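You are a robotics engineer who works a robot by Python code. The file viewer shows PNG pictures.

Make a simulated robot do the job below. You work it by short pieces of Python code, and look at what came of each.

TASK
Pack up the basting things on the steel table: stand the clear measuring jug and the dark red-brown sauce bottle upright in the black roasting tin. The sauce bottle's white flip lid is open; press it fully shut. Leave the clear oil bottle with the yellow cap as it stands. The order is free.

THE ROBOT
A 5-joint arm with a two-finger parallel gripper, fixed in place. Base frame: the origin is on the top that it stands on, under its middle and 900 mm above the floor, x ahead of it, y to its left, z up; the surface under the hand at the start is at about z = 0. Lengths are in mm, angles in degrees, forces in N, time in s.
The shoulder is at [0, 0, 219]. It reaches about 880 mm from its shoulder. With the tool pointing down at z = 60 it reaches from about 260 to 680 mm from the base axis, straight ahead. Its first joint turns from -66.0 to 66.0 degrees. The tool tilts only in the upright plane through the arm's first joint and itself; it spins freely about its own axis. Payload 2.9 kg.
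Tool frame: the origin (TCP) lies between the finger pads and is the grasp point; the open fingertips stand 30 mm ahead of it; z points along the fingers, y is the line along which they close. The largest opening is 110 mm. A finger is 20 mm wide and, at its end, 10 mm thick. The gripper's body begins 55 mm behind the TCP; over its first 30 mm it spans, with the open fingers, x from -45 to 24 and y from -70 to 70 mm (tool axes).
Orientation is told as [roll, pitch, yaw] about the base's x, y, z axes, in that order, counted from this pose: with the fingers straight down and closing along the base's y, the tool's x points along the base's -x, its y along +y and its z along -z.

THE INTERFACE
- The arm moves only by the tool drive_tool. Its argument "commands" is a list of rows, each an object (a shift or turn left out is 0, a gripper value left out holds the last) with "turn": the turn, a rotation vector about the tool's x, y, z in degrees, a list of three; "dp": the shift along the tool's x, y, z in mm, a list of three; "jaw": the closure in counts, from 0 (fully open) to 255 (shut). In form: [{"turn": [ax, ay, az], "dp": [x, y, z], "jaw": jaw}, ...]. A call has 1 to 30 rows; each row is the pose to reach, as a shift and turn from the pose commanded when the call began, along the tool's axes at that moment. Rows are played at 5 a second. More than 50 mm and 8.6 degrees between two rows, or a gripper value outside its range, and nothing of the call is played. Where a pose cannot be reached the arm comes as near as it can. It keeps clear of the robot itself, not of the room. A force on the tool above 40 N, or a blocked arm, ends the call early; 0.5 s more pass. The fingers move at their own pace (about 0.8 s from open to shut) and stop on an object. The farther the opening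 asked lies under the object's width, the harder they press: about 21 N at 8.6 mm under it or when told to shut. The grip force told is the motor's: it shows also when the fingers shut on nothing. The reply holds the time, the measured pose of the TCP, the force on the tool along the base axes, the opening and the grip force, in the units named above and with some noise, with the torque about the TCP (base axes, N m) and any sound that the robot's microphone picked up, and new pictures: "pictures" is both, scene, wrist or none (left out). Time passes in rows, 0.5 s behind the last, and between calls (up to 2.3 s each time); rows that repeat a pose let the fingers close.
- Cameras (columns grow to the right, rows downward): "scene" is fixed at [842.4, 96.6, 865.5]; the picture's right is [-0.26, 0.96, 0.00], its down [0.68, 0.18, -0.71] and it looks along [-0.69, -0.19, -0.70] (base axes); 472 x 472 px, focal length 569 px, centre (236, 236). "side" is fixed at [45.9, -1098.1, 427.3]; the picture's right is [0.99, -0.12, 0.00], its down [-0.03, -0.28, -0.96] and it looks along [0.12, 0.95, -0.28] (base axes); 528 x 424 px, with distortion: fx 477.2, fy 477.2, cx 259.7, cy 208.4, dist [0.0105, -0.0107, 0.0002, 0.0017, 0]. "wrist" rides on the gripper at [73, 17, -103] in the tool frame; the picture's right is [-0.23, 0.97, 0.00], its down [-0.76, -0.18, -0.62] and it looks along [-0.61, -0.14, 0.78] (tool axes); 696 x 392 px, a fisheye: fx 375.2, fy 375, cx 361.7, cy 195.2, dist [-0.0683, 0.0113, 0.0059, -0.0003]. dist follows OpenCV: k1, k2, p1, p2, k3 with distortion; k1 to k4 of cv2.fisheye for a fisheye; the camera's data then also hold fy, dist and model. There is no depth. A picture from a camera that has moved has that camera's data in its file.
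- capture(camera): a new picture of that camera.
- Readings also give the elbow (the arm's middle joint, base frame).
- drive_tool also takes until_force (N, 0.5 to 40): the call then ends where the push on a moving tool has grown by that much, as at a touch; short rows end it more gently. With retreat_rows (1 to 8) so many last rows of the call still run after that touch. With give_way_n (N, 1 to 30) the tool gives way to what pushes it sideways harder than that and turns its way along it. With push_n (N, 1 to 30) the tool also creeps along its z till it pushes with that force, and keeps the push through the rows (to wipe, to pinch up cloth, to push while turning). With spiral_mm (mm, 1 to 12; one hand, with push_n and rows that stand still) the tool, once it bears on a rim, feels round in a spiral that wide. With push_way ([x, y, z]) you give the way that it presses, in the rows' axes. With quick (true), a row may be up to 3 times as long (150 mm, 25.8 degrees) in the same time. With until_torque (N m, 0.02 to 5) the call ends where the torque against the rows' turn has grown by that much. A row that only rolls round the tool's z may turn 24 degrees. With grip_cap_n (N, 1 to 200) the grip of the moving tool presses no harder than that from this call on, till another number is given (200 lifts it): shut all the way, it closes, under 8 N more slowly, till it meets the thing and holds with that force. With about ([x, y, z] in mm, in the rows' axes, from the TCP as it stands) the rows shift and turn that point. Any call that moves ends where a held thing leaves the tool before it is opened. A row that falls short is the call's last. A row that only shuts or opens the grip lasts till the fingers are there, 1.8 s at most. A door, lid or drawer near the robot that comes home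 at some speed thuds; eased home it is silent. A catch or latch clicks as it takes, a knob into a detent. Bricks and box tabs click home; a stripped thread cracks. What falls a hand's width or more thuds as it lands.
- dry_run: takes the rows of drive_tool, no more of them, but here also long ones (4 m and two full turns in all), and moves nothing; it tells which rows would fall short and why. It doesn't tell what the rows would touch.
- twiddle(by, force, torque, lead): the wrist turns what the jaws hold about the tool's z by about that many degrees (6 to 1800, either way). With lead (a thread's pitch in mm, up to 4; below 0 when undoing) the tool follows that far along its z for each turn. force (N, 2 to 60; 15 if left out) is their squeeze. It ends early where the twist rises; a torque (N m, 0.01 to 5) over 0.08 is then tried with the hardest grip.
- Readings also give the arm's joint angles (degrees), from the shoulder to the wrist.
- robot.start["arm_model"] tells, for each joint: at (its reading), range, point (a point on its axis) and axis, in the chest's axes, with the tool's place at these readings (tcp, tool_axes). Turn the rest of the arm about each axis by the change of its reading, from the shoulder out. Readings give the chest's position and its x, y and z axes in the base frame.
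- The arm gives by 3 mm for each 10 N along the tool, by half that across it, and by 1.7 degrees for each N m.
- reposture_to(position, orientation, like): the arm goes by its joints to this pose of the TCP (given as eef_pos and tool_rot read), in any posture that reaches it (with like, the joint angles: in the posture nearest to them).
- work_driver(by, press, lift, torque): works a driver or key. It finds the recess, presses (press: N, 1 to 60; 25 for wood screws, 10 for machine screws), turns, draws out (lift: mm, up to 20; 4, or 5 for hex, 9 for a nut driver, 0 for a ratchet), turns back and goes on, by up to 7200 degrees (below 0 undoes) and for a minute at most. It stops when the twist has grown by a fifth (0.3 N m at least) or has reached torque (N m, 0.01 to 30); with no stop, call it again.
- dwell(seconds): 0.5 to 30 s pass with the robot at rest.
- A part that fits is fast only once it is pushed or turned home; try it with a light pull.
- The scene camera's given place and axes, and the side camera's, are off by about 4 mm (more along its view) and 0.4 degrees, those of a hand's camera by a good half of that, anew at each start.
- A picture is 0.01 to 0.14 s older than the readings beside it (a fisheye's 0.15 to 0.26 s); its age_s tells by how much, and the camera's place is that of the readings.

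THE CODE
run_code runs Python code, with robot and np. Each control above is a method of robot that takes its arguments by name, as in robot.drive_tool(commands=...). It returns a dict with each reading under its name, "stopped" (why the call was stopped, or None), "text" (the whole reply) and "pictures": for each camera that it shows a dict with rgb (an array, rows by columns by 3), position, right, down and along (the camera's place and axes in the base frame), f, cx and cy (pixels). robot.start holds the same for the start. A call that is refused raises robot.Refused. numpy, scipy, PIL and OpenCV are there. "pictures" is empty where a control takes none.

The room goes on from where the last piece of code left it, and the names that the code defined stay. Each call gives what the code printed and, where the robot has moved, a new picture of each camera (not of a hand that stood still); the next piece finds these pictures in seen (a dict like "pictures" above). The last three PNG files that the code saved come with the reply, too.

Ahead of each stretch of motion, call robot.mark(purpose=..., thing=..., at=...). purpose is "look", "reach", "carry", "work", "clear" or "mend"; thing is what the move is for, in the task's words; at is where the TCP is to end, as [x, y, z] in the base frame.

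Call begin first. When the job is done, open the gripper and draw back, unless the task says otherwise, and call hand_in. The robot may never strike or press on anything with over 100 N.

Request:
begin()

```text
The code runs in /workdir/runs/start0.
time: 0.0
eef_pos: [337.8, 171.3, 460.1]
tool_rot: [0.0, 0.0, 0.0]
contact_force: [0.3, 0.6, 0.2]
ft_torque: [-0.01, -0.01, 0.0]
grip_width: 109.9
grip_force: 0.1
joint angles: [-26.8, 4.3, 0.0, 72.7, 0.0, 103.0, 26.8]
elbow: [50.4, 25.7, 555.7]
chest position: [0.1, -0.0, 219.6]
chest axes: [[1.0, 0.0, 0.0], [0.0, 1.0, 0.0], [0.0, 0.0, 1.0]]
at 0 s; pictures: scene, wrist, side
```

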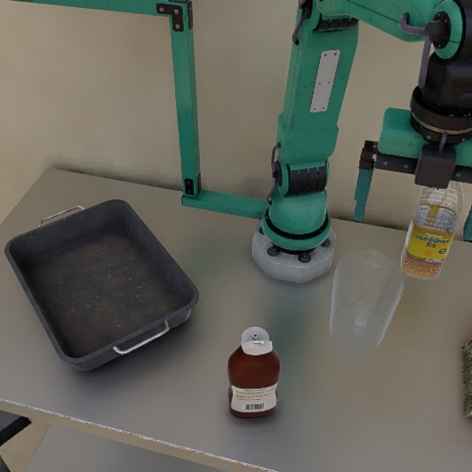

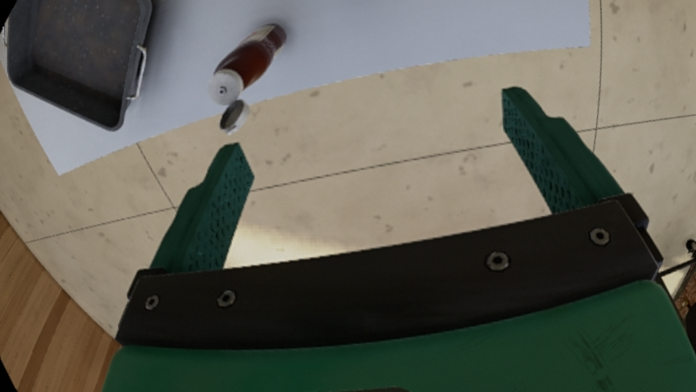

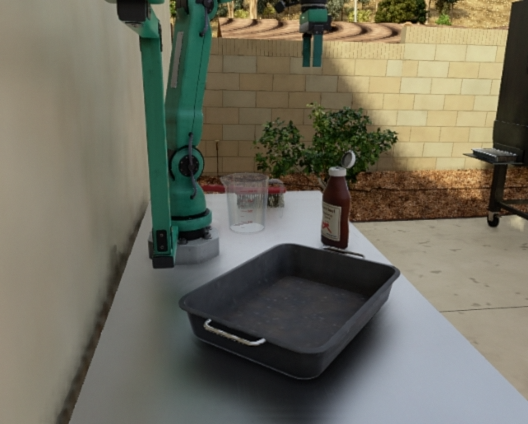

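```python
from PIL import Image
import cv2, json
s=robot.start
for k,v in s.items():
    if k!='pictures': print(k, v)
for c,p in s['pictures'].items():
    print(c,{k:(v if k!='rgb' else v.shape) for k,v in p.items()})
def crop(p,box,sc,name):
    im=Image.fromarray(p['rgb']).crop(box); im=im.resize((im.width*sc,im.height*sc),Image.BICUBIC); im.save(name)
P=s['pictures']
crop(P['scene'],(0,0,472,472),2,'a.png')
crop(P['side'],(200,130,420,290),5,'b.png')
crop(P['scene'],(200,200,472,440),4,'c.png')
```

```text
stopped None
text time: 0.0
eef_pos: [337.8, 171.3, 460.1]
tool_rot: [0.0, 0.0, 0.0]
contact_force: [0.3, 0.6, 0.2]
ft_torque: [-0.01, -0.01, 0.0]
grip_width: 109.9
grip_force: 0.1
joint angles: [-26.8, 4.3, 0.0, 72.7, 0.0, 103.0, 26.8]
elbow: [50.4, 25.7, 555.7]
chest position: [0.1, -0.0, 219.6]
chest axes: [[1.0, 0.0, 0.0], [0.0, 1.0, 0.0], [0.0, 0.0, 1.0]]
time 0.0
eef_pos [337.8, 171.3, 460.1]
tool_rot [0.0, 0.0, 0.0]
contact_force [0.3, 0.6, 0.2]
ft_torque [-0.01, -0.01, 0.0]
grip_width 109.9
grip_force 0.1
joint angles [-26.8, 4.3, 0.0, 72.7, 0.0, 103.0, 26.8]
elbow [50.4, 25.7, 555.7]
chest position [0.1, -0.0, 219.6]
chest axes [[1.0, 0.0, 0.0], [0.0, 1.0, 0.0], [0.0, 0.0, 1.0]]
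arm_model {'at': [-26.84, 4.32, 0.0, 72.73, 0.0, 102.95, 26.84], 'range': [[-64.0, 64.0], [-84.0, 118.0], [0.0, 0.0], [2.0, 147.0], [0.0, 0.0], [-107.0, 124.0], [-172.0, 172.0]], 'point': [[0.0, 0.0, -119.0], [0.0, 0.0, 0.0], [6.9, 3.5, 101.7], [48.7, 24.7, 336.9], [137.5, 69.6, 389.6], [338.6, 171.3, 441.4], [338.6, 171.3, 375.4]], 'axis': [[0.0, 0.0, -1.0], [-0.4515, 0.8923, 0.0], [0.0, 0.0, 0.0], [-0.4515, 0.8923, 0.0], [0.0, 0.0, 0.0], [-0.4515, 0.8923, 0.0], [0.0, 0.0, -1.0]], 'slides': [False, False, False, False, False, False, False], 'tcp': [338.5, 171.3, 240.4], 'tool_axes': [[-1.0, 0.0001, 0.0], [0.0001, 1.0, 0.0], [0.0, 0.0, -1.0]]}
scene {'position': array([842.4,  96.6, 865.5]), 'right': array([-0.2626,  0.9649,  0.    ]), 'down': array([ 0.675 ,  0.1837, -0.7146]), 'along': array([-0.6895, -0.1876, -0.6996]), 'f': 569.0, 'cx': 236.0, 'cy': 236.0, 'age_s': 0.108, 'rgb': (472, 472, 3)}
wrist {'position': array([264.3, 187.9, 562. ]), 'right': array([ 2.277e-01,  9.737e-01, -1.000e-04]), 'down': array([ 0.7609, -0.1778,  0.6241]), 'along': array([ 0.6077, -0.1423, -0.7814]), 'f': 375.2, 'cx': 361.7, 'cy': 195.2, 'fy': 375.0, 'dist': array([-0.0683,  0.0113,  0.0059, -0.0003]), 'model': 'fisheye', 'age_s': 0.226, 'rgb': (392, 696, 3)}
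side {'position': array([   45.9, -1098.1,   427.3]), 'right': array([ 0.9927, -0.1209,  0.    ]), 'down': array([-0.0344, -0.2824, -0.9587]), 'along': array([ 0.1159,  0.9516, -0.2845]), 'f': 477.2, 'cx': 259.7, 'cy': 208.4, 'fy': 477.2, 'dist': array([ 0.0105, -0.0107,  0.0002,  0.0017,  0.    ]), 'model': 'radial', 'age_s': 0.065, 'rgb': (424, 528, 3)}
at 0 s; pictures: a.png, b.png, c.png
```

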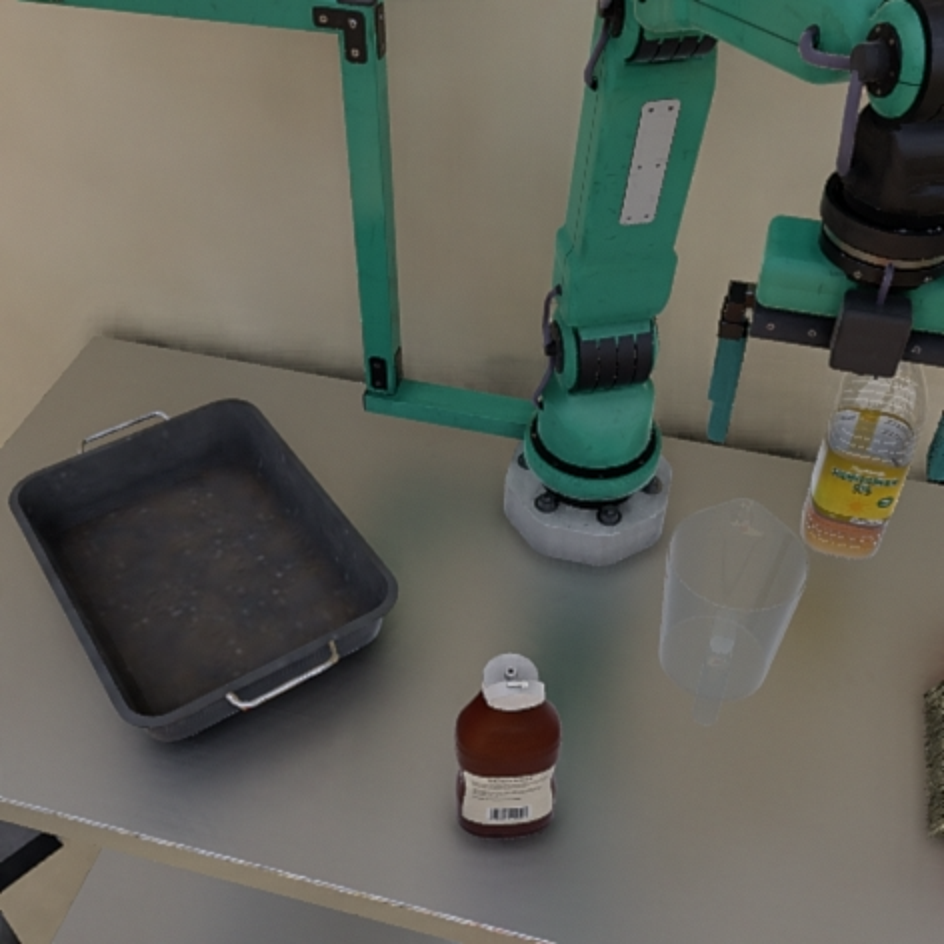

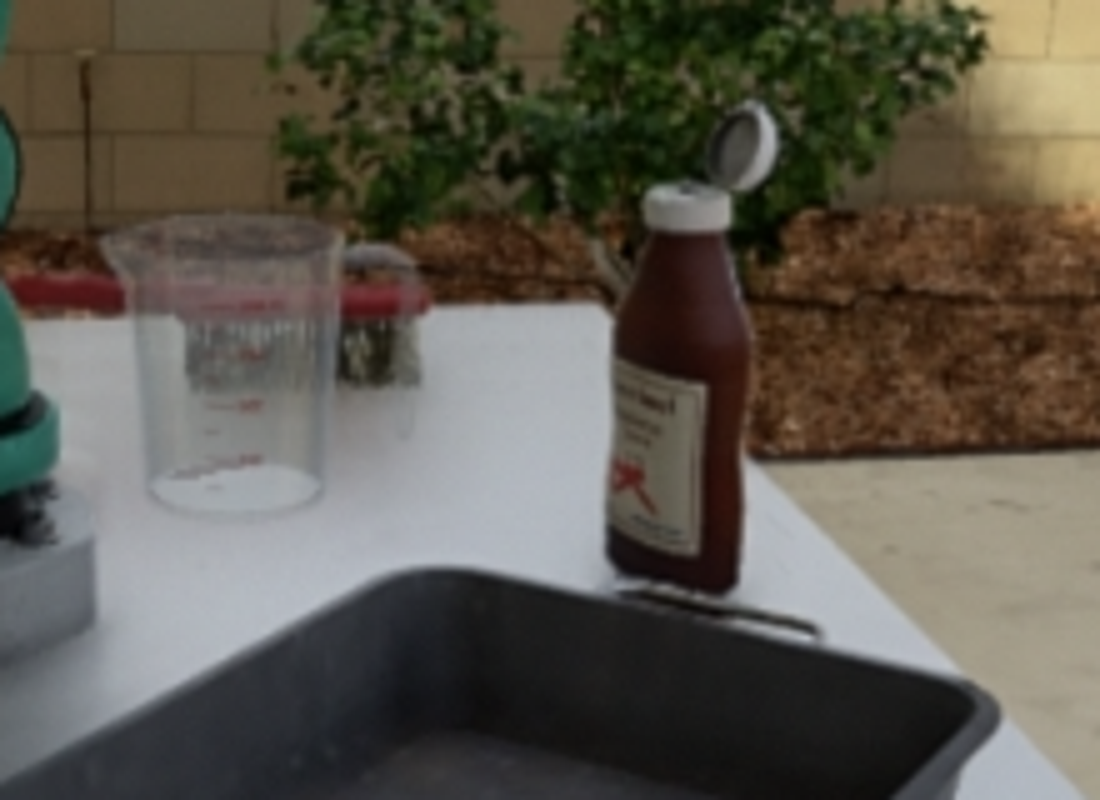

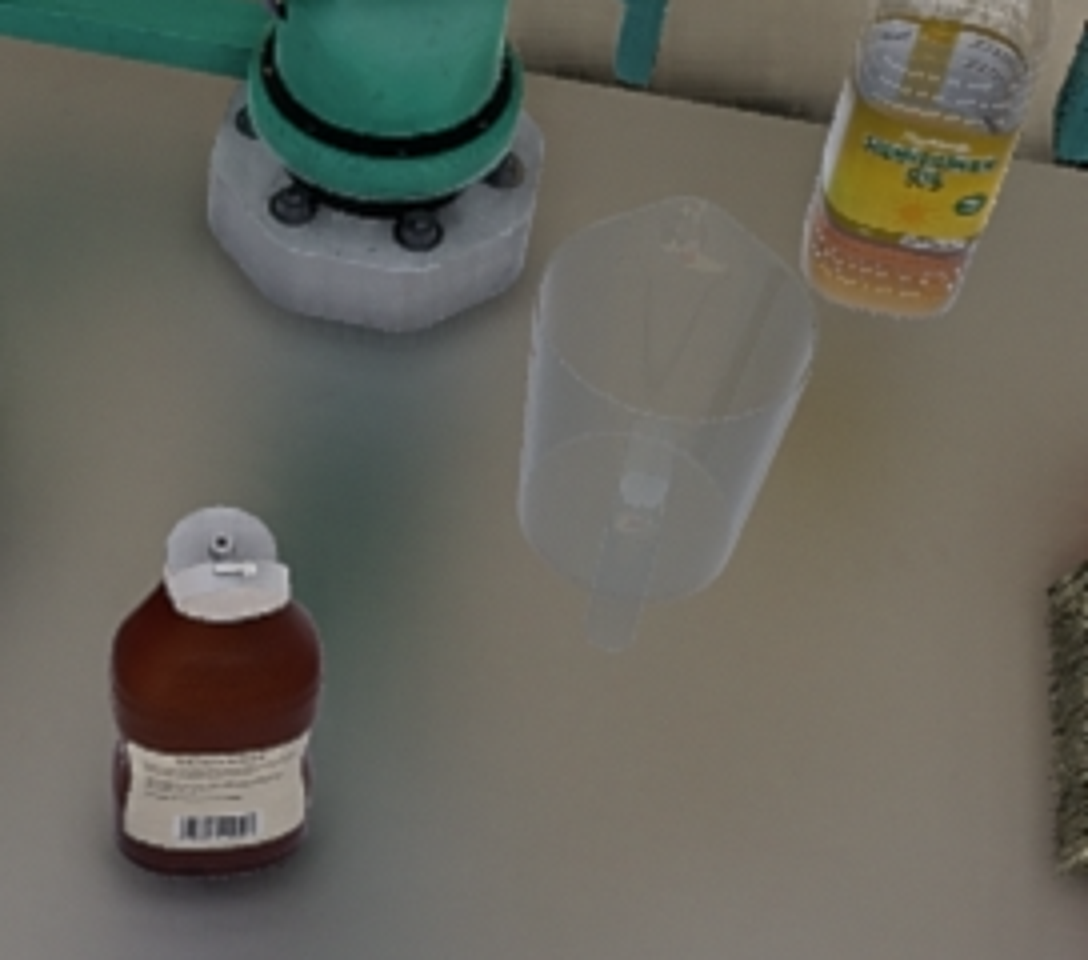

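```python
from scipy.spatial.transform import Rotation as Rot
from scipy.optimize import least_squares
def cap(c,n=1):
    ims=[]
    for i in range(n):
        r=robot.capture(camera=c); p=r['pictures'][c]; ims.append(p['rgb'].astype(float))
    p=dict(p); p['rgb']=np.clip(np.mean(ims,0)+0.5,0,255).astype(np.uint8); return p
def axes(p):
    A=np.array([p['right'],p['down'],p['along']],float)
    U,S,Vt=np.linalg.svd(A); return U@Vt
def proj(p,X):
    X=np.atleast_2d(np.array(X,float)); c=(X-p['position'])@axes(p).T
    K=np.array([[p['f'],0,p['cx']],[0,p.get('fy',p['f']),p['cy']],[0,0,1.]])
    m=p.get('model')
    if m=='fisheye':
        r=np.hypot(c[:,0],c[:,1]); th=np.arctan2(r,c[:,2]); k=p['dist']
        td=th*(1+k[0]*th**2+k[1]*th**4+k[2]*th**6+k[3]*th**8); r=np.maximum(r,1e-9)
        return np.c_[K[0,0]*td*c[:,0]/r+K[0,2],K[1,1]*td*c[:,1]/r+K[1,2]]
    d=np.array(p['dist'],float) if m else np.zeros(5)
    return cv2.projectPoints(c,np.zeros(3),np.zeros(3),K,d)[0].reshape(-1,2)
def ray(p,uv):
    K=np.array([[p['f'],0,p['cx']],[0,p.get('fy',p['f']),p['cy']],[0,0,1.]])
    uv=np.array(uv,float).reshape(1,1,2); m=p.get('model')
    if m=='fisheye': n=cv2.fisheye.undistortPoints(uv,K,np.array(p['dist'],float))[0,0]
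    else: n=cv2.undistortPoints(uv,K,np.array(p['dist'],float) if m else np.zeros(5))[0,0]
    d=np.array([n[0],n[1],1])@axes(p); return np.array(p['position'],float),d/np.linalg.norm(d)
def onz(p,uv,z):
    o,d=ray(p,uv); return o+d*(z-o[2])/d[2]
def tri(*pu):
    A=np.zeros((3,3));b=np.zeros(3);R=[]
    for p,uv in pu:
        o,d=ray(p,uv);M=np.eye(3)-np.outer(d,d);A+=M;b+=M@o;R.append((o,M))
    X=np.linalg.solve(A,b); return X.round(1),[round(float(np.linalg.norm(M@(X-o))),1) for o,M in R]
from PIL import ImageDraw
def view(p,box,sc,name,curves=(),gain=1.0,gamma=1.0,grid=10,stretch=False):
    a=p['rgb'].astype(float)[box[1]:box[3],box[0]:box[2]]
    if stretch:
        lo,hi=np.percentile(a,[1,99.5]); a=(a-lo)/(hi-lo)*255
    a=np.clip(255*(np.clip(a,0,255)*gain/255)**gamma,0,255).astype(np.uint8)
    im=Image.fromarray(a); im=im.resize((im.width*sc,im.height*sc),Image.BICUBIC); d=ImageDraw.Draw(im)
    if grid:
        for u in range((box[0]//grid+1)*grid,box[2],grid):
            x=(u-box[0]+.5)*sc; d.line([x,0,x,6],fill=(255,255,0)); d.text((x-8,8),str(u),fill=(255,255,0))
            for v in range((box[1]//grid+1)*grid,box[3],grid):
                y=(v-box[1]+.5)*sc; d.point([x,y],fill=(255,255,0));d.point([x+1,y],fill=(255,255,0))
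        for v in range((box[1]//grid+1)*grid,box[3],grid):
            y=(v-box[1]+.5)*sc; d.line([0,y,6,y],fill=(255,255,0)); d.text((8,y-5),str(v),fill=(255,255,0))
    for cv in curves:
        uv=proj(p,cv); q=(uv-[box[0],box[1]]+.5)*sc
        if len(q)==1: d.ellipse([q[0,0]-2,q[0,1]-2,q[0,0]+2,q[0,1]+2],fill=(0,255,0))
        else: d.line([tuple(x) for x in q],fill=(0,255,0))
    im.save(name)
np.set_printoptions(precision=2,suppress=True)
S0=cap('scene',4);D0=cap('side',4);W0=cap('wrist',4)
view(S0,(215,315,295,425),9,'a.png')
view(D0,(305,140,375,260),8,'b.png')
view(W0,(190,10,300,150),7,'c.png')
```

```text
at 0 s; pictures: a.png, b.png, c.png
```

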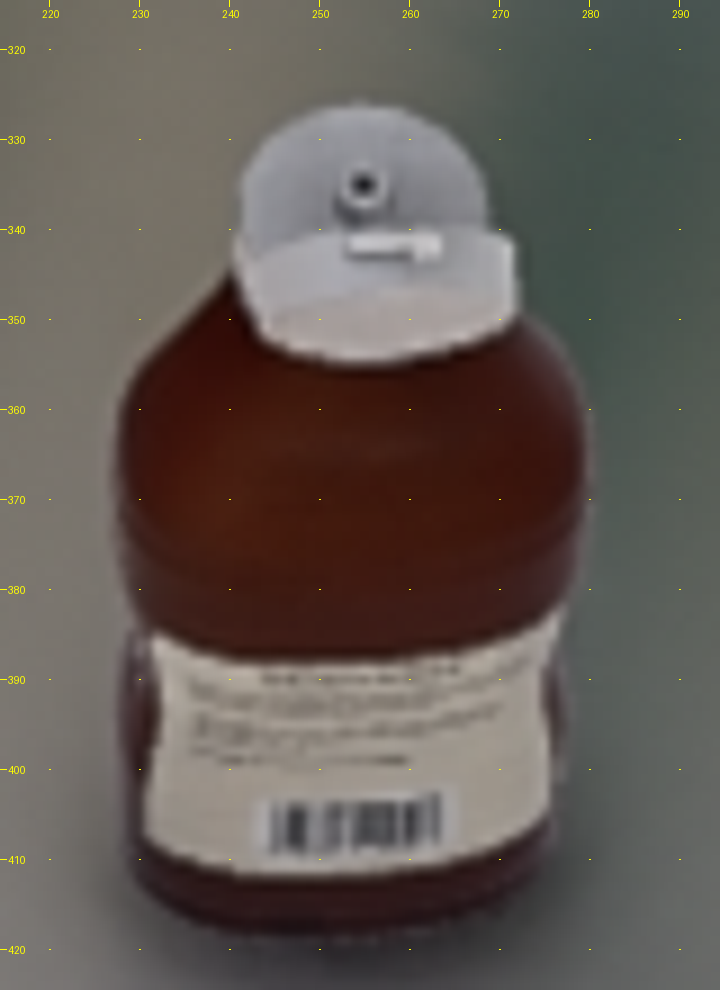

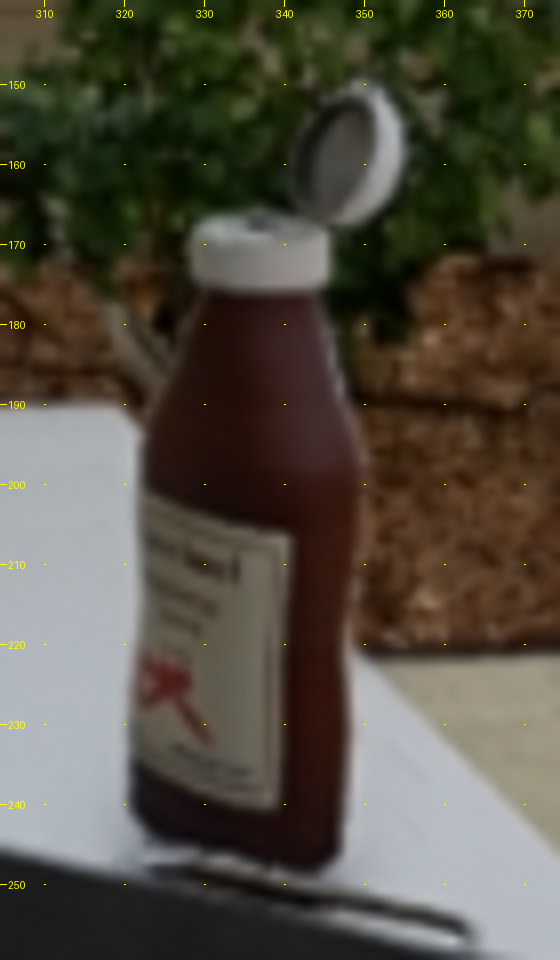

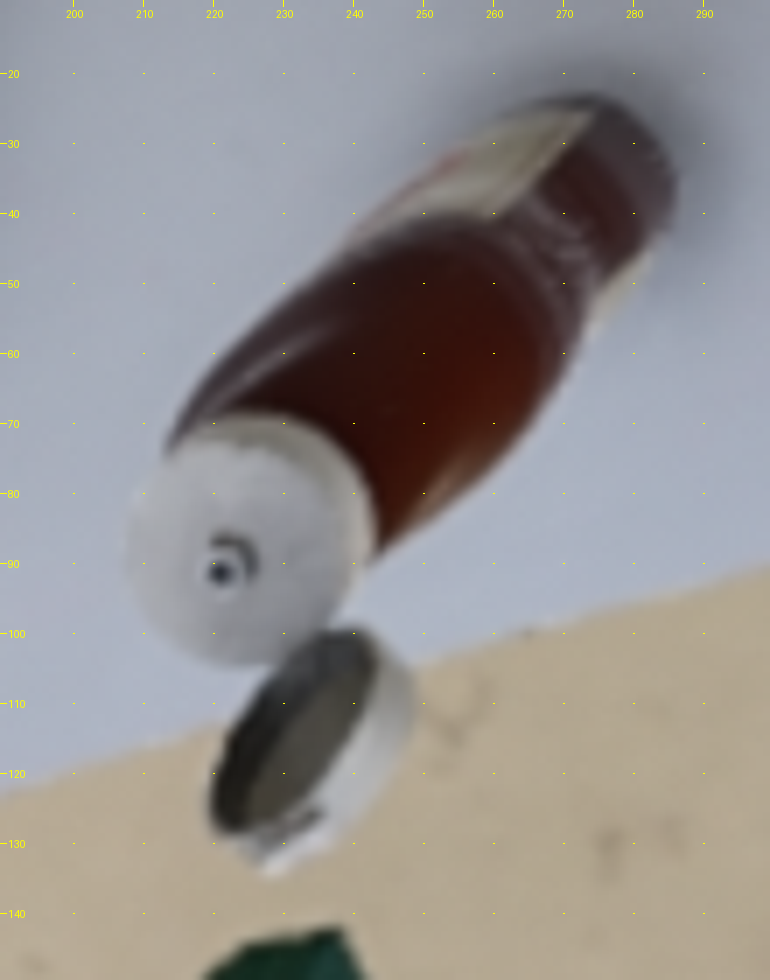

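```python
print('nozzle',tri((S0,(255,335)),(D0,(337,166)),(W0,(221,91.3))))
print('nozzle',tri((S0,(255,335)),(W0,(221,91.3))),tri((S0,(255,335)),(D0,(337,166))))
print('tab',tri((S0,(258.3,341.6)),(D0,(350,150)),(W0,(230,132))))
view(S0,(315,235,420,375),7,'a.png',stretch=True)
view(D0,(205,160,300,245),10,'b.png')
view(S0,(0,185,215,385),5,'c.png',gamma=.7)
```

```text
nozzle (array([369.6,   0.4, 196.8]), [4.2, 3.1, 3.5])
nozzle (array([370.7,  -1. , 193.8]), [3.3, 3.3]) (array([368.3,  -2.8, 197.5]), [2.8, 2.8])
tab (array([404.2,  11.6, 233.6]), [3.4, 3.8, 2.6])
at 0 s; pictures: a.png, b.png, c.png
```

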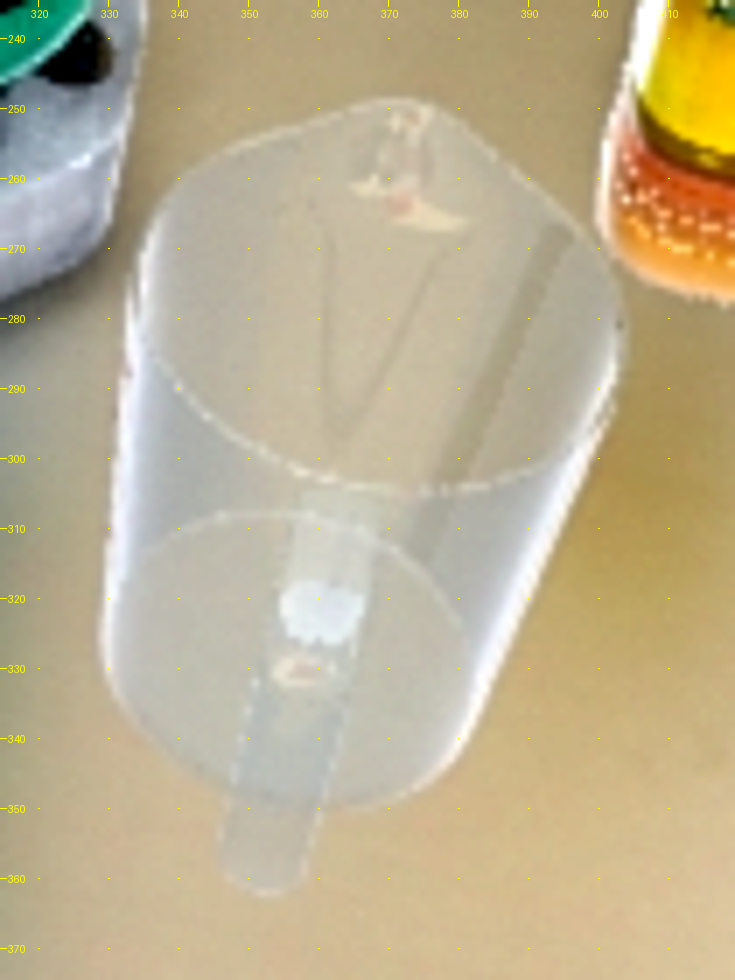

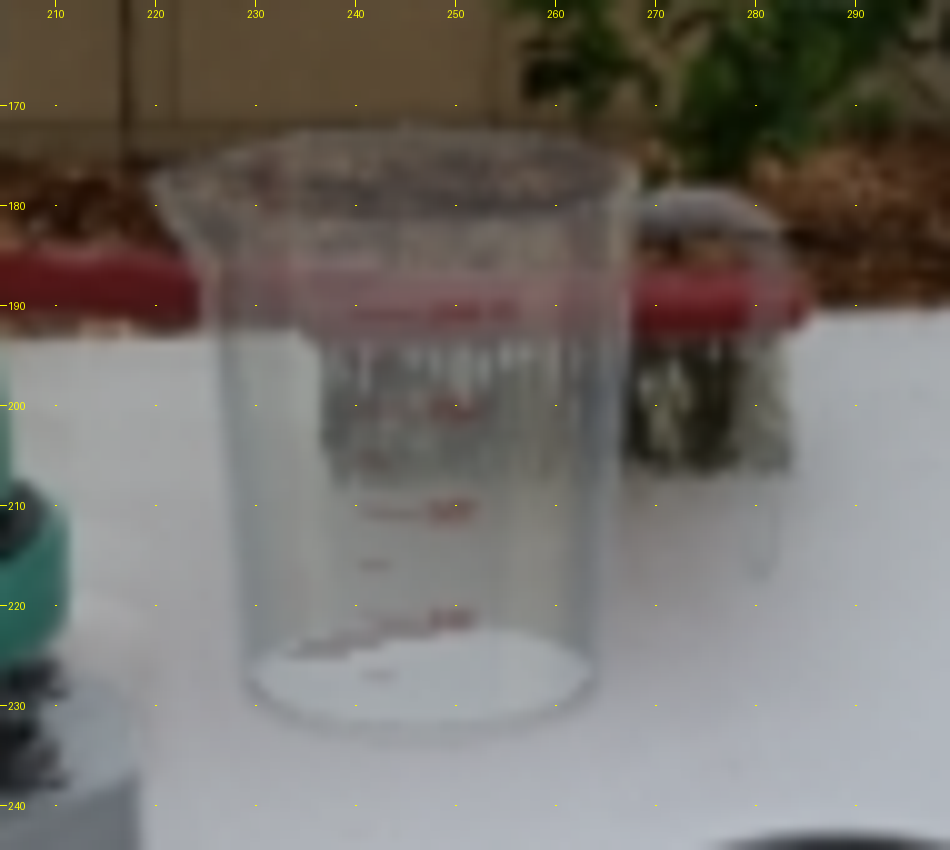

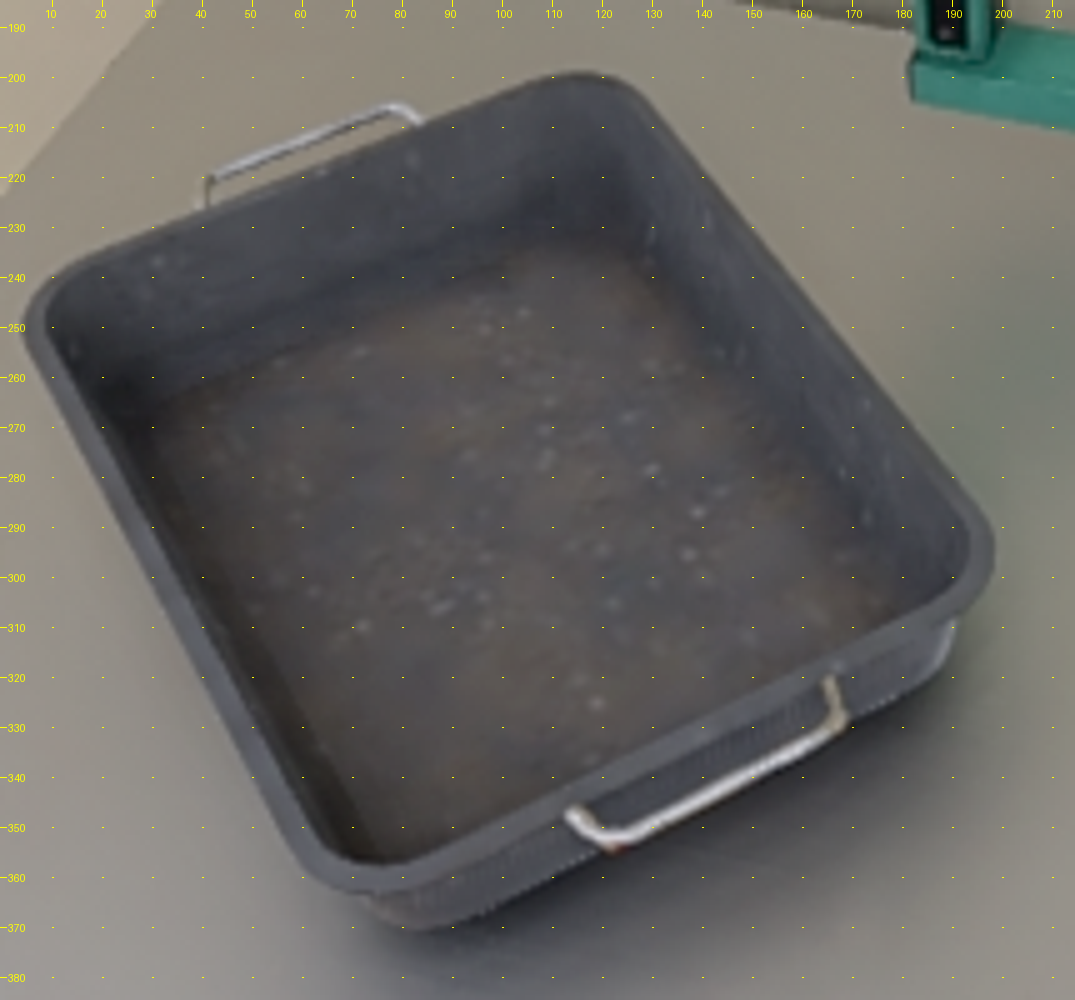

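```python
view(D0,(170,230,410,390),5,'a.png',gamma=.7)
view(D0,(285,0,345,80),10,'b.png')
view(S0,(340,100,472,250),7,'c.png')
def fitc(pts):
    pts=np.array(pts)[:,:2]; A=np.c_[2*pts,np.ones(len(pts))]; x=np.linalg.lstsq(A,(pts**2).sum(1),rcond=None)[0]
    r=np.sqrt(x[2]+x[0]**2+x[1]**2); return x[:2],r,np.std(np.linalg.norm(pts-x[:2],axis=1))
bot=[(340,310.5),(350,307.7),(360,308),(370,312),(378,320),(382,332),(377,345),(366,350),(345,346),(335,339),(329,327)]
print('bottom',fitc([onz(S0,u,2) for u in bot]))
rim=[(336,284),(344,294),(352,300),(360,303),(375,305),(390,302),(400,293),(403.5,282),(399,270),(340,260),(334.5,272)]
for z in (130,140,150,160): print(z,fitc([onz(S0,u,z) for u in rim]),onz(S0,(372,248.5),z))
print('spout',tri((S0,(372,248.5)),(D0,(219,177.5))))
print('handle end',tri((S0,(352.5,361)),(D0,(280.5,217.5))))
print('bottom ctr',tri((S0,(355.5,329)),(D0,(246.5,227.5))))
print('rim ctr',tri((S0,(368.5,278)),(D0,(246.5,176.5))))
```

```text
bottom (array([169.15, 144.86]), np.float64(48.80654733648591), np.float64(0.902524334456503))
130 (array([157.06, 145.72]), np.float64(59.21767865245506), np.float64(0.6556864401609044)) [ 84.1  144.97 130.  ]
140 (array([166.38, 145.05]), np.float64(58.4125436605793), np.float64(0.6467716007297389)) [ 94.41 144.31 140.  ]
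150 (array([175.7 , 144.38]), np.float64(57.60740866870393), np.float64(0.6378567612986058)) [104.72 143.66 150.  ]
160 (array([185.01, 143.71]), np.float64(56.802273676828236), np.float64(0.6289419218674555)) [115.03 143.   160.  ]
spout (array([ 91. , 145.1, 142.2]), [4.0, 4.0])
handle end (array([257. , 146.5,  25.7]), [1.8, 1.8])
bottom ctr (array([163.9, 145.7,  -1.2]), [4.2, 4.2])
rim ctr (array([164.5, 146.2, 143. ]), [3.7, 3.7])
at 0 s; pictures: a.png, b.png, c.png
```

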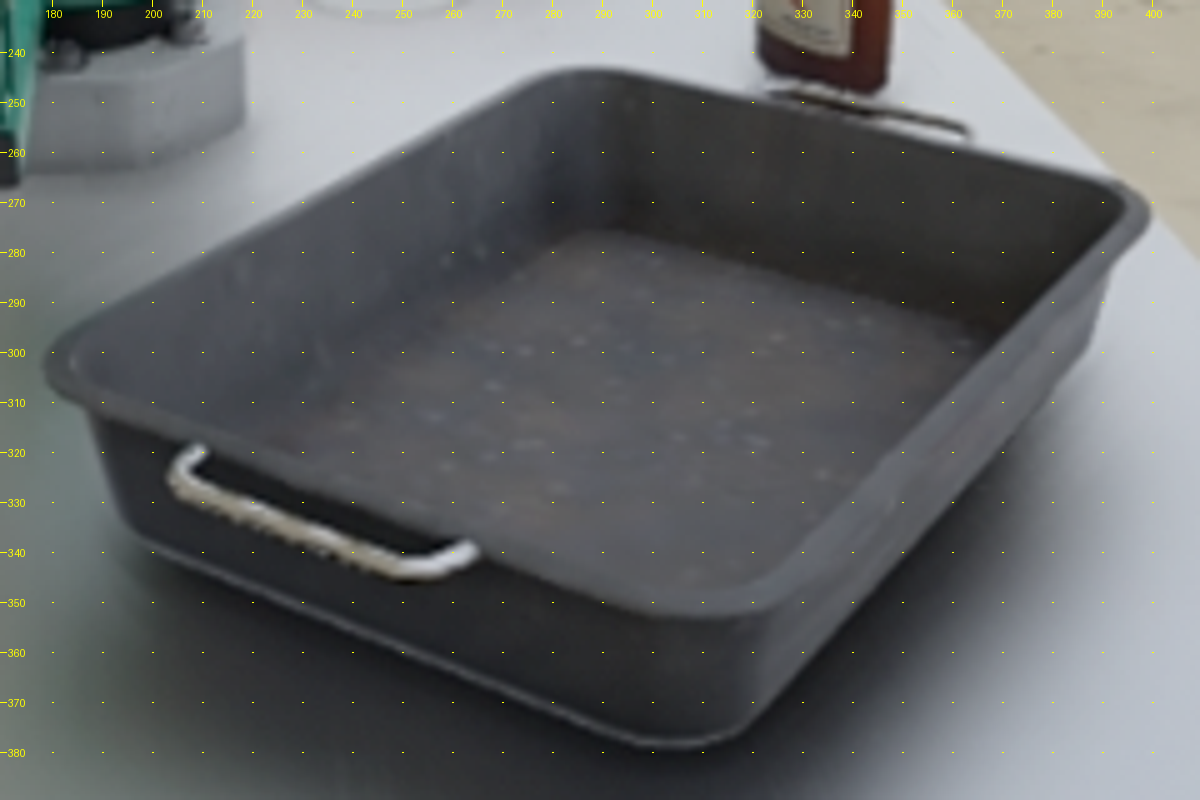

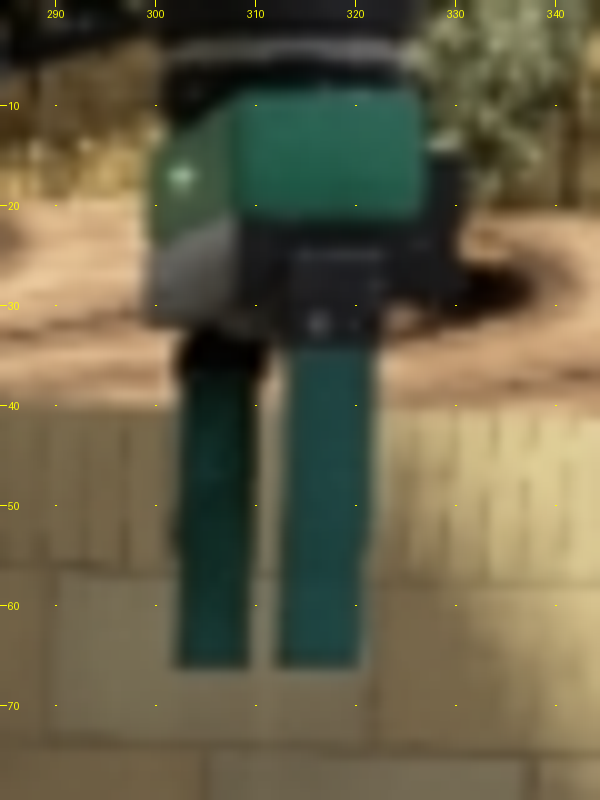

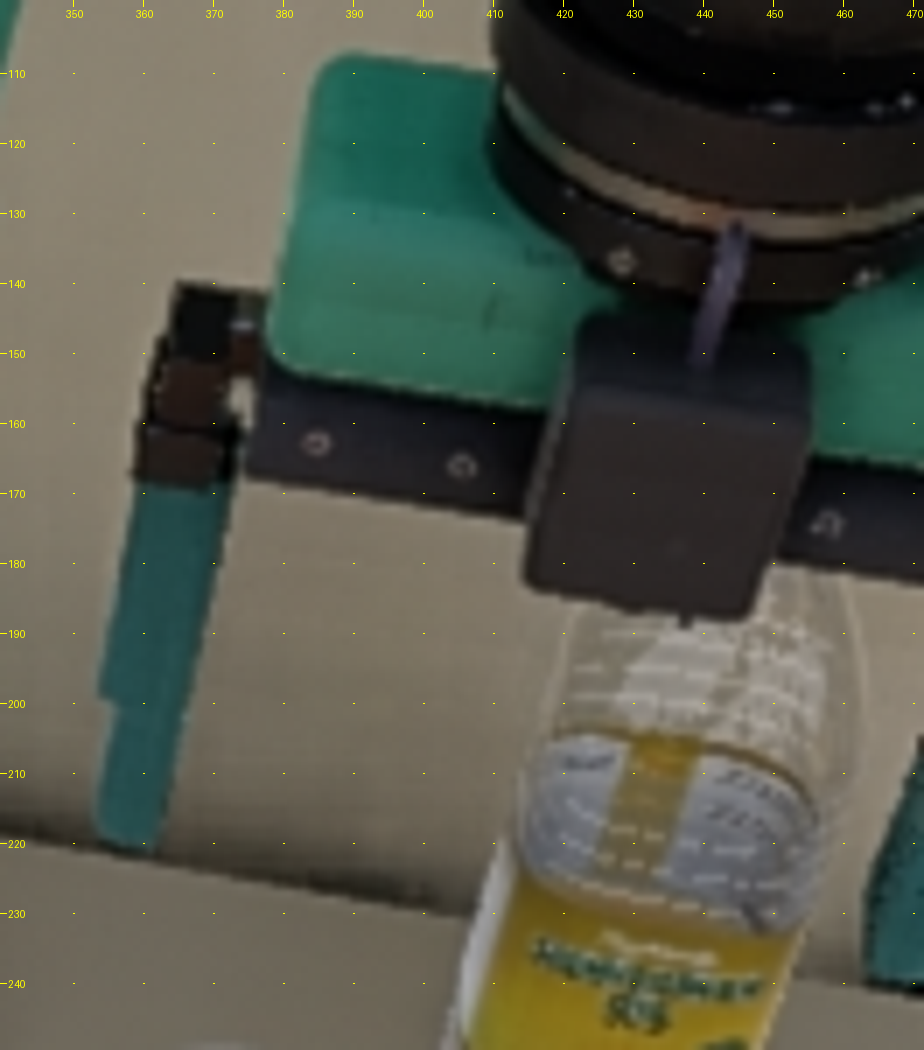

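```python
R0=np.diag([-1.,1,-1])
def Rof(rpy): return Rot.from_euler('xyz',rpy,degrees=True).as_matrix()@R0
def tips(pos,R,w):
    out=[]
    for s in(-1,1):
        q=np.array([[10,s*w/2,30],[-10,s*w/2,30],[-10,s*(w/2+10),30],[10,s*(w/2+10),30],[10,s*w/2,30]])
        out.append(np.array(pos)+q@R.T)
    return out
T=tips([338.2,171.3,459.8],R0,110)
for n,p in(('scene',S0),('side',D0),('wrist',W0)):
    print(n,[proj(p,t[:4]) for t in T])
view(W0,(130,70,620,290),2,'a.png',T,gamma=.6,grid=20)
rs=[(20,236),(40,226.5),(60,218.5),(90,206),(104,201),(131,207),(150,231),(170,256),(192,283),(190,308),(170,318),(140,333),(100,352.5),(58,355),(40,318),(20,279),(8,257)]
rd=[(190,290.5),(220,275),(250,258),(272,246.5),(300,244),(320,249),(370,260),(390,265),(394,280),(285,347.5),(230,326.5),(195,312.5)]
for z in(60,70,80):
    print(z); print(np.array([onz(S0,u,z) for u in rs])[:,:2].round(0).tolist()); print(np.array([onz(D0,u,z) for u in rd])[:,:2].round(0).tolist())
print(tri((S0,(42,220.5)),(D0,(252,343.5))),tri((S0,(79,206)),(D0,(205,326))),tri((S0,(168,329)),(D0,(330,247.5))),tri((S0,(122,353)),(D0,(363,255))))
```

```text
scene [array([[369.67, 208.11],
       [367.88, 219.48],
       [358.97, 217.91],
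       [360.94, 206.6 ]]), array([[469.12, 225.31],
       [469.48, 237.44],
       [479.06, 239.13],
       [478.48, 226.93]])]
side [array([[313.45,  65.57],
       [321.33,  65.56],
       [322.31,  65.55],
       [314.38,  65.56]]), array([[304.18,  65.67],
       [311.43,  65.66],
       [310.61,  65.67],
       [303.41,  65.68]])]
wrist [array([[233.29, 145.97],
       [250.45, 182.15],
       [231.92, 186.26],
       [214.24, 151.19]]), array([[492.83,  92.51],
       [495.32, 134.95],
       [516.57, 131.48],
       [515.42,  89.39]])]
60
[[163.0, -541.0], [127.0, -516.0], [95.0, -488.0], [42.0, -445.0], [19.0, -423.0], [22.0, -359.0], [81.0, -293.0], [136.0, -229.0], [191.0, -166.0], [248.0, -151.0], [279.0, -177.0], [323.0, -216.0], [377.0, -266.0], [400.0, -331.0], [339.0, -399.0], [266.0, -481.0], [222.0, -533.0]]
[[17.0, -346.0], [71.0, -288.0], [134.0, -214.0], [187.0, -156.0], [249.0, -148.0], [285.0, -182.0], [369.0, -252.0], [399.0, -281.0], [380.0, -347.0], [149.0, -536.0], [78.0, -472.0], [26.0, -424.0]]
70
[[172.0, -533.0], [136.0, -509.0], [104.0, -481.0], [52.0, -438.0], [29.0, -416.0], [32.0, -353.0], [90.0, -288.0], [145.0, -225.0], [199.0, -162.0], [255.0, -147.0], [286.0, -174.0], [329.0, -212.0], [383.0, -261.0], [406.0, -326.0], [345.0, -393.0], [274.0, -473.0], [229.0, -525.0]]
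[[18.0, -366.0], [70.0, -310.0], [132.0, -238.0], [183.0, -182.0], [244.0, -174.0], [279.0, -207.0], [360.0, -276.0], [389.0, -303.0], [371.0, -367.0], [146.0, -551.0], [77.0, -489.0], [27.0, -442.0]]
80
[[180.0, -525.0], [145.0, -501.0], [113.0, -473.0], [62.0, -431.0], [40.0, -410.0], [42.0, -348.0], [99.0, -283.0], [154.0, -221.0], [207.0, -159.0], [263.0, -144.0], [293.0, -171.0], [335.0, -209.0], [389.0, -257.0], [411.0, -321.0], [351.0, -386.0], [281.0, -466.0], [237.0, -517.0]]
[[19.0, -387.0], [70.0, -332.0], [129.0, -262.0], [179.0, -207.0], [238.0, -200.0], [272.0, -232.0], [351.0, -299.0], [379.0, -326.0], [362.0, -388.0], [143.0, -566.0], [76.0, -506.0], [27.0, -460.0]]
(array([ 107. , -521.7,   59.3]), [2.0, 2.0]) (array([  43.6, -468.3,   59.2]), [2.9, 2.9]) (array([ 306. , -173.3,   60.6]), [3.3, 3.3]) (array([ 365.4, -229. ,   60. ]), [3.0, 3.0])
at 0 s; pictures: a.png
```

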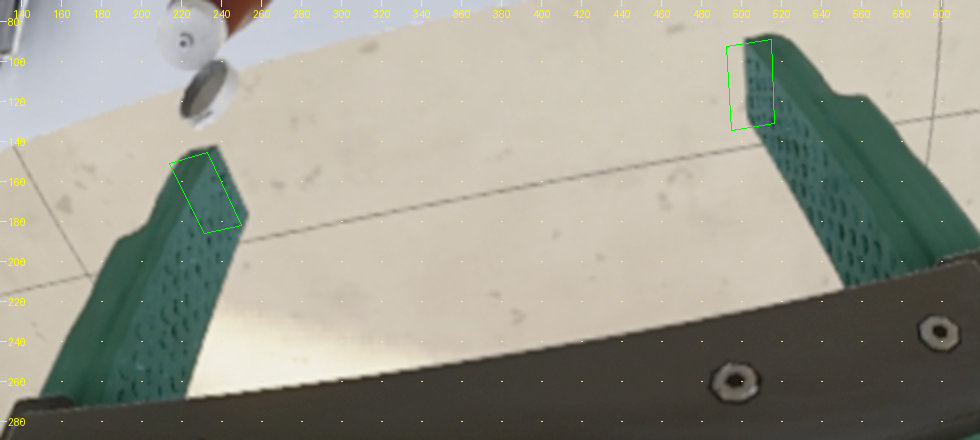

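```python
# small bundle adjustment: each camera gets a 6-dof correction in its own axes
COR={c:np.zeros(6) for c in('scene','side','wrist')}
def kind(p): return {'fisheye':'wrist','radial':'side',None:'scene'}[p.get('model')]
def cc(p,cor=None):
    cor=(cor or COR)[kind(p)]; A=axes(p); q=dict(p)
    q['position']=np.array(p['position'])+cor[:3]@A
    B=Rot.from_rotvec(cor[3:],degrees=True).as_matrix().T@A
    q['right'],q['down'],q['along']=B; return q
p0=np.array([338.2,171.3,459.8])
def wrist_tcp(p):  # TCP pose that belongs to a wrist picture
    R=axes(p).T@WA; return np.array(p['position'])-R@WP,R
Ws=[cap('wrist') for i in range(8)]
print([w['position'] for w in Ws])
W0['position']=np.mean([w['position'] for w in Ws],0)
WA=axes(W0)@R0; WP=R0.T@(W0['position']-p0); print(WP)
KN=[(W0,(238,142.5),p0+R0@[10,-55,30],1.5),(W0,(253.5,177.5),p0+R0@[-10,-55,30],1.5),(W0,(501.5,89),p0+R0@[10,55,30],1.5),(W0,(502.5,131),p0+R0@[-10,55,30],1.5),
    (S0,(361.5,221.3),p0+R0@[-10,-55,30],.8),(S0,(463,239.8),p0+R0@[-10,55,30],.8),
    (D0,(316.2,66.3),p0+R0@[0,-60,30],.5),(D0,(305.7,66.3),p0+R0@[0,60,30],.5)]
UN={'noz':[(S0,(255,335)),(D0,(337,166)),(W0,(221,91.3))],
    'tab':[(S0,(258.3,341.6)),(D0,(350,150)),(W0,(230,132))],
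    'spout':[(S0,(372,248.5)),(D0,(219,177.5))],
    'jb':[(S0,(355.5,329)),(D0,(246.5,227.5))],
    'jr':[(S0,(368.5,278)),(D0,(246.5,176.5))],
    'h1':[(S0,(42,220.5)),(D0,(252,343.5))],'h2':[(S0,(79,206)),(D0,(205,326))],'h3':[(S0,(168,329)),(D0,(330,247.5))],'h4':[(S0,(122,353)),(D0,(363,255))]}
def ba():
    global COR
    names=list(UN); x0=np.r_[np.zeros(18),np.concatenate([tri(*UN[n])[0] for n in names])]
    def f(x):
        cor={'scene':x[:6],'side':x[6:12],'wrist':x[12:18]}; r=[]
        sg=np.array([3,3,5,.3,.3,.3]); r+=list(x[:6]/sg)+list(x[6:12]/sg)+list(x[12:18]/(sg*.55))
        for p,uv,X,s in KN: r+=list((proj(cc(p,cor),X)[0]-uv)/s)
        for i,n in enumerate(names):
            X=x[18+3*i:21+3*i]
            for p,uv in UN[n]: r+=list((proj(cc(p,cor),X)[0]-uv)/(.4 if n.startswith('noz') else 1))
            if n=='jb': r.append((X[2]-2)/1.5)
        return np.array(r)
    o=least_squares(f,x0); x=o.x; COR={'scene':x[:6],'side':x[6:12],'wrist':x[12:18]}
    print('cost',o.cost,COR); return {n:x[18+3*i:21+3*i] for i,n in enumerate(names)}
PT=ba(); print(PT)
print('handle end',tri((cc(S0),(352.5,360)),(cc(D0),(280.5,217.5))))
for u,z in (((363,305),133),((360.5,321),130)): print(onz(cc(S0),u,z))
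def ony(p,uv,y):
    o,d=ray(p,uv); return o+d*(y-o[1])/d[1]
for u in((268,180),(274,178),(274,182),(280,180),(283.5,186),(283.5,195),(279.5,195),(282,213),(279,213)): print(u,ony(cc(D0),u,150))
print('oil',onz(cc(S0),(421,264),0))
```

```text
[array([264.3, 187.9, 562. ]), array([264.3, 187.9, 562. ]), array([264.3, 187.9, 562. ]), array([264.3, 187.9, 562. ]), array([264.3, 187.9, 562. ]), array([264.3, 187.9, 562. ]), array([264.3, 187.9, 562. ]), array([264.3, 187.9, 562. ])]
[  73.9   16.6 -102.2]
cost 17.163888215584503 {'scene': array([ 2.77, -1.29, -6.35,  0.03,  0.17, -0.15]), 'side': array([ 0.22, -0.88,  3.65,  0.09,  0.18,  0.06]), 'wrist': array([-2.4 ,  1.27,  2.25, -0.01, -0.06, -0.04])}
{'noz': array([371.02,   2.51, 200.08]), 'tab': array([405.81,  13.36, 237.12]), 'spout': array([ 94.1 , 151.06, 145.56]), 'jb': array([166.9 , 151.86,   1.94]), 'jr': array([167.53, 152.05, 146.33]), 'h1': array([ 108.08, -516.89,   60.89]), 'h2': array([  44.63, -463.11,   61.17]), 'h3': array([ 306.97, -167.78,   63.11]), 'h4': array([ 367.39, -224.33,   61.63])}
handle end (array([259. , 152. ,  29.4]), [2.1, 2.1])
[217.82 150.17 133.  ]
[249.51 150.03 130.  ]
(268, 180) [224.88 150.   136.13]
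(274, 178) [241.21 150.   141.19]
(274, 182) [241.31 150.   130.11]
(280, 180) [257.69 150.   135.18]
(283.5, 186) [267.54 150.   118.17]
(283.5, 195) [267.9  150.    92.85]
(279.5, 195) [256.82 150.    93.22]
(282, 213) [264.43 150.    41.51]
(279, 213) [256.03 150.    41.83]
oil [-37.15 264.26  -0.  ]
at 0 s; pictures: none, as the robot has not moved
```

```python
from scipy.interpolate import PchipInterpolator
CP=np.array([338.2,171.3,459.9]); CR=R0.copy(); CW=110.
def jaw(w): return int(np.clip(round(255*(1-w/110)),0,255))
def path(wps,v=40,a=14,wmax=7.0,blend=40):
    """wps: list of (pos,yaw,width); rounded corners, eased speed. returns absolute samples"""
    y0=Rot.from_matrix(CR@R0.T).as_euler('xyz',degrees=True)[2]
    Q=[np.r_[CP,y0,CW]]+[np.r_[p,y,w] for p,y,w in wps]
    pts=[Q[0]]
    for i in range(1,len(Q)-1):
        l0=np.linalg.norm((Q[i]-Q[i-1])[:3]); l1=np.linalg.norm((Q[i+1]-Q[i])[:3]); b=min(blend,l0/2,l1/2)
        A=Q[i]+(Q[i-1]-Q[i])*b/l0; B=Q[i]+(Q[i+1]-Q[i])*b/l1
        for t in np.linspace(0,1,12): pts.append((1-t)**2*A+2*t*(1-t)*Q[i]+t*t*B)
    pts.append(Q[-1]); pts=np.array(pts); d=np.diff(pts,axis=0)
    s=np.r_[0,np.cumsum(np.maximum(np.linalg.norm(d[:,:3],axis=1),abs(d[:,3])*v/wmax)+1e-9)]; L=s[-1]
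    n=1
    while True:
        st=np.minimum(v,a*np.minimum(np.arange(1,n+1),np.arange(n,0,-1))-a/2)
        if st.sum()>=L: break
        n+=1
    u=np.cumsum(st)/st.sum()*L
    return np.array([np.interp(u,s,pts[:,k]) for k in range(5)]).T
def rows_of(S):
    return [{'dp':(CR.T@(q[:3]-CP)).round(3).tolist(),'turn':Rot.from_matrix(CR.T@Rof([0,0,q[3]])).as_rotvec(degrees=True).round(3).tolist(),'jaw':jaw(q[4])} for q in S]
def play(S,**kw):
    global CP,CR,CW,last
    r=robot.drive_tool(commands=rows_of(S),**kw); last=r
    print(r['text'].split('elbow')[0].replace('\n',' | '),'| stopped:',r['stopped'])
    ex=[l for l in r['text'].split('\n') if not l.split(':')[0] in('time','eef_pos','tool_rot','contact_force','ft_torque','grip_width','grip_force','joint angles','elbow','chest position','chest axes')]
    if ex: print('EXTRA',ex)
    CW=S[-1][4]
    if r['stopped']: CP=np.array(r['eef_pos']); CR=Rof([0,0,r['tool_rot'][2]])
    else: CP=np.array(S[-1][:3]); CR=Rof([0,0,S[-1][3]])
    return r
def dry(S): 
    r=robot.dry_run(commands=rows_of(S)); print(len(S),r['text'] if isinstance(r,dict) else r)
dry(path([([258,150,215],0,55),([258,150,105],0,55)]))
dry(np.array([[258,150,105,0,55],[258,150,220,0,55],[280,0,230,-15,55],[260,-200,230,-20,55],[230,-395,220,-20,55],[230,-395,105,-20,55]]))
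```

```text
13 every row is in reach
6 every row is in reach
at 0 s; pictures: scene, wrist, side
```

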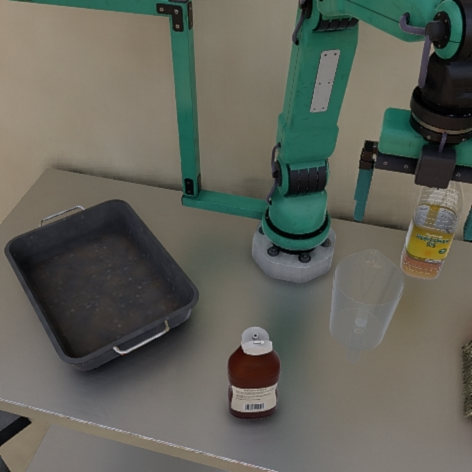

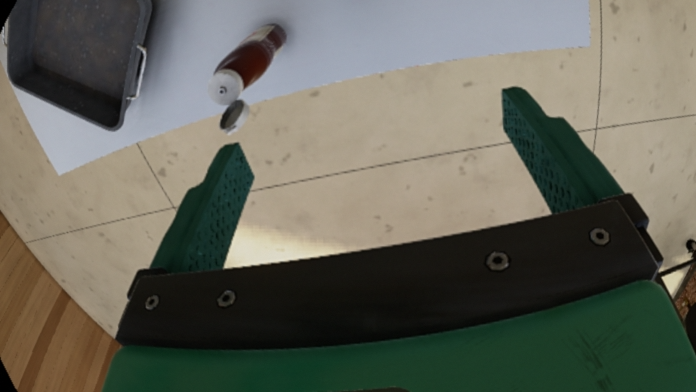

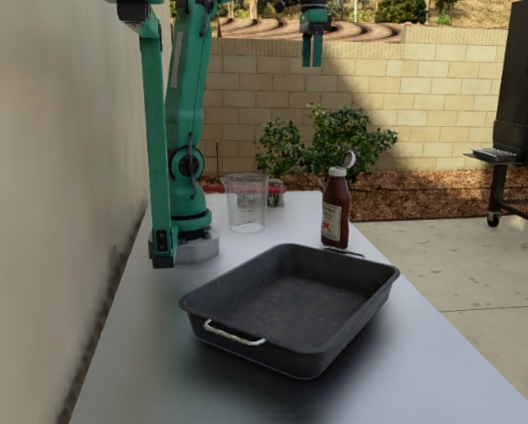

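```python
robot.mark(purpose='reach',thing='clear measuring jug',at=[258,150,108])
r=play(path([([262,151,270],0,62),([258,150,190],0,55)]))
S1=cap('scene',3);D1=cap('side',3);W1=cap('wrist',3); p1=np.array(r['eef_pos'])
view(W1,(180,0,520,260),3,'a.png',stretch=True,grid=20)
view(cc(D1),(205,120,320,245),8,'b.png',tips(p1,CR,r['grip_width']))
view(cc(S1),(315,235,420,375),7,'c.png',tips(p1,CR,r['grip_width']),stretch=True)
```

```text
time: 2.6 | eef_pos: [258.3, 151.2, 191.0] | tool_rot: [0.0, 0.0, 0.0] | contact_force: [-0.2, -0.1, 0.1] | ft_torque: [0.0, 0.01, 0.01] | grip_width: 54.1 | grip_force: 0.1 | joint angles: [-30.3, -4.5, 0.0, 129.1, 0.0, 55.5, 30.3] |  | stopped: None
EXTRA ["joints allow a turn about the tool's z of: [140.0, -200.0]"]
at 3 s; pictures: scene, wrist, side, a.png, b.png, c.png
```

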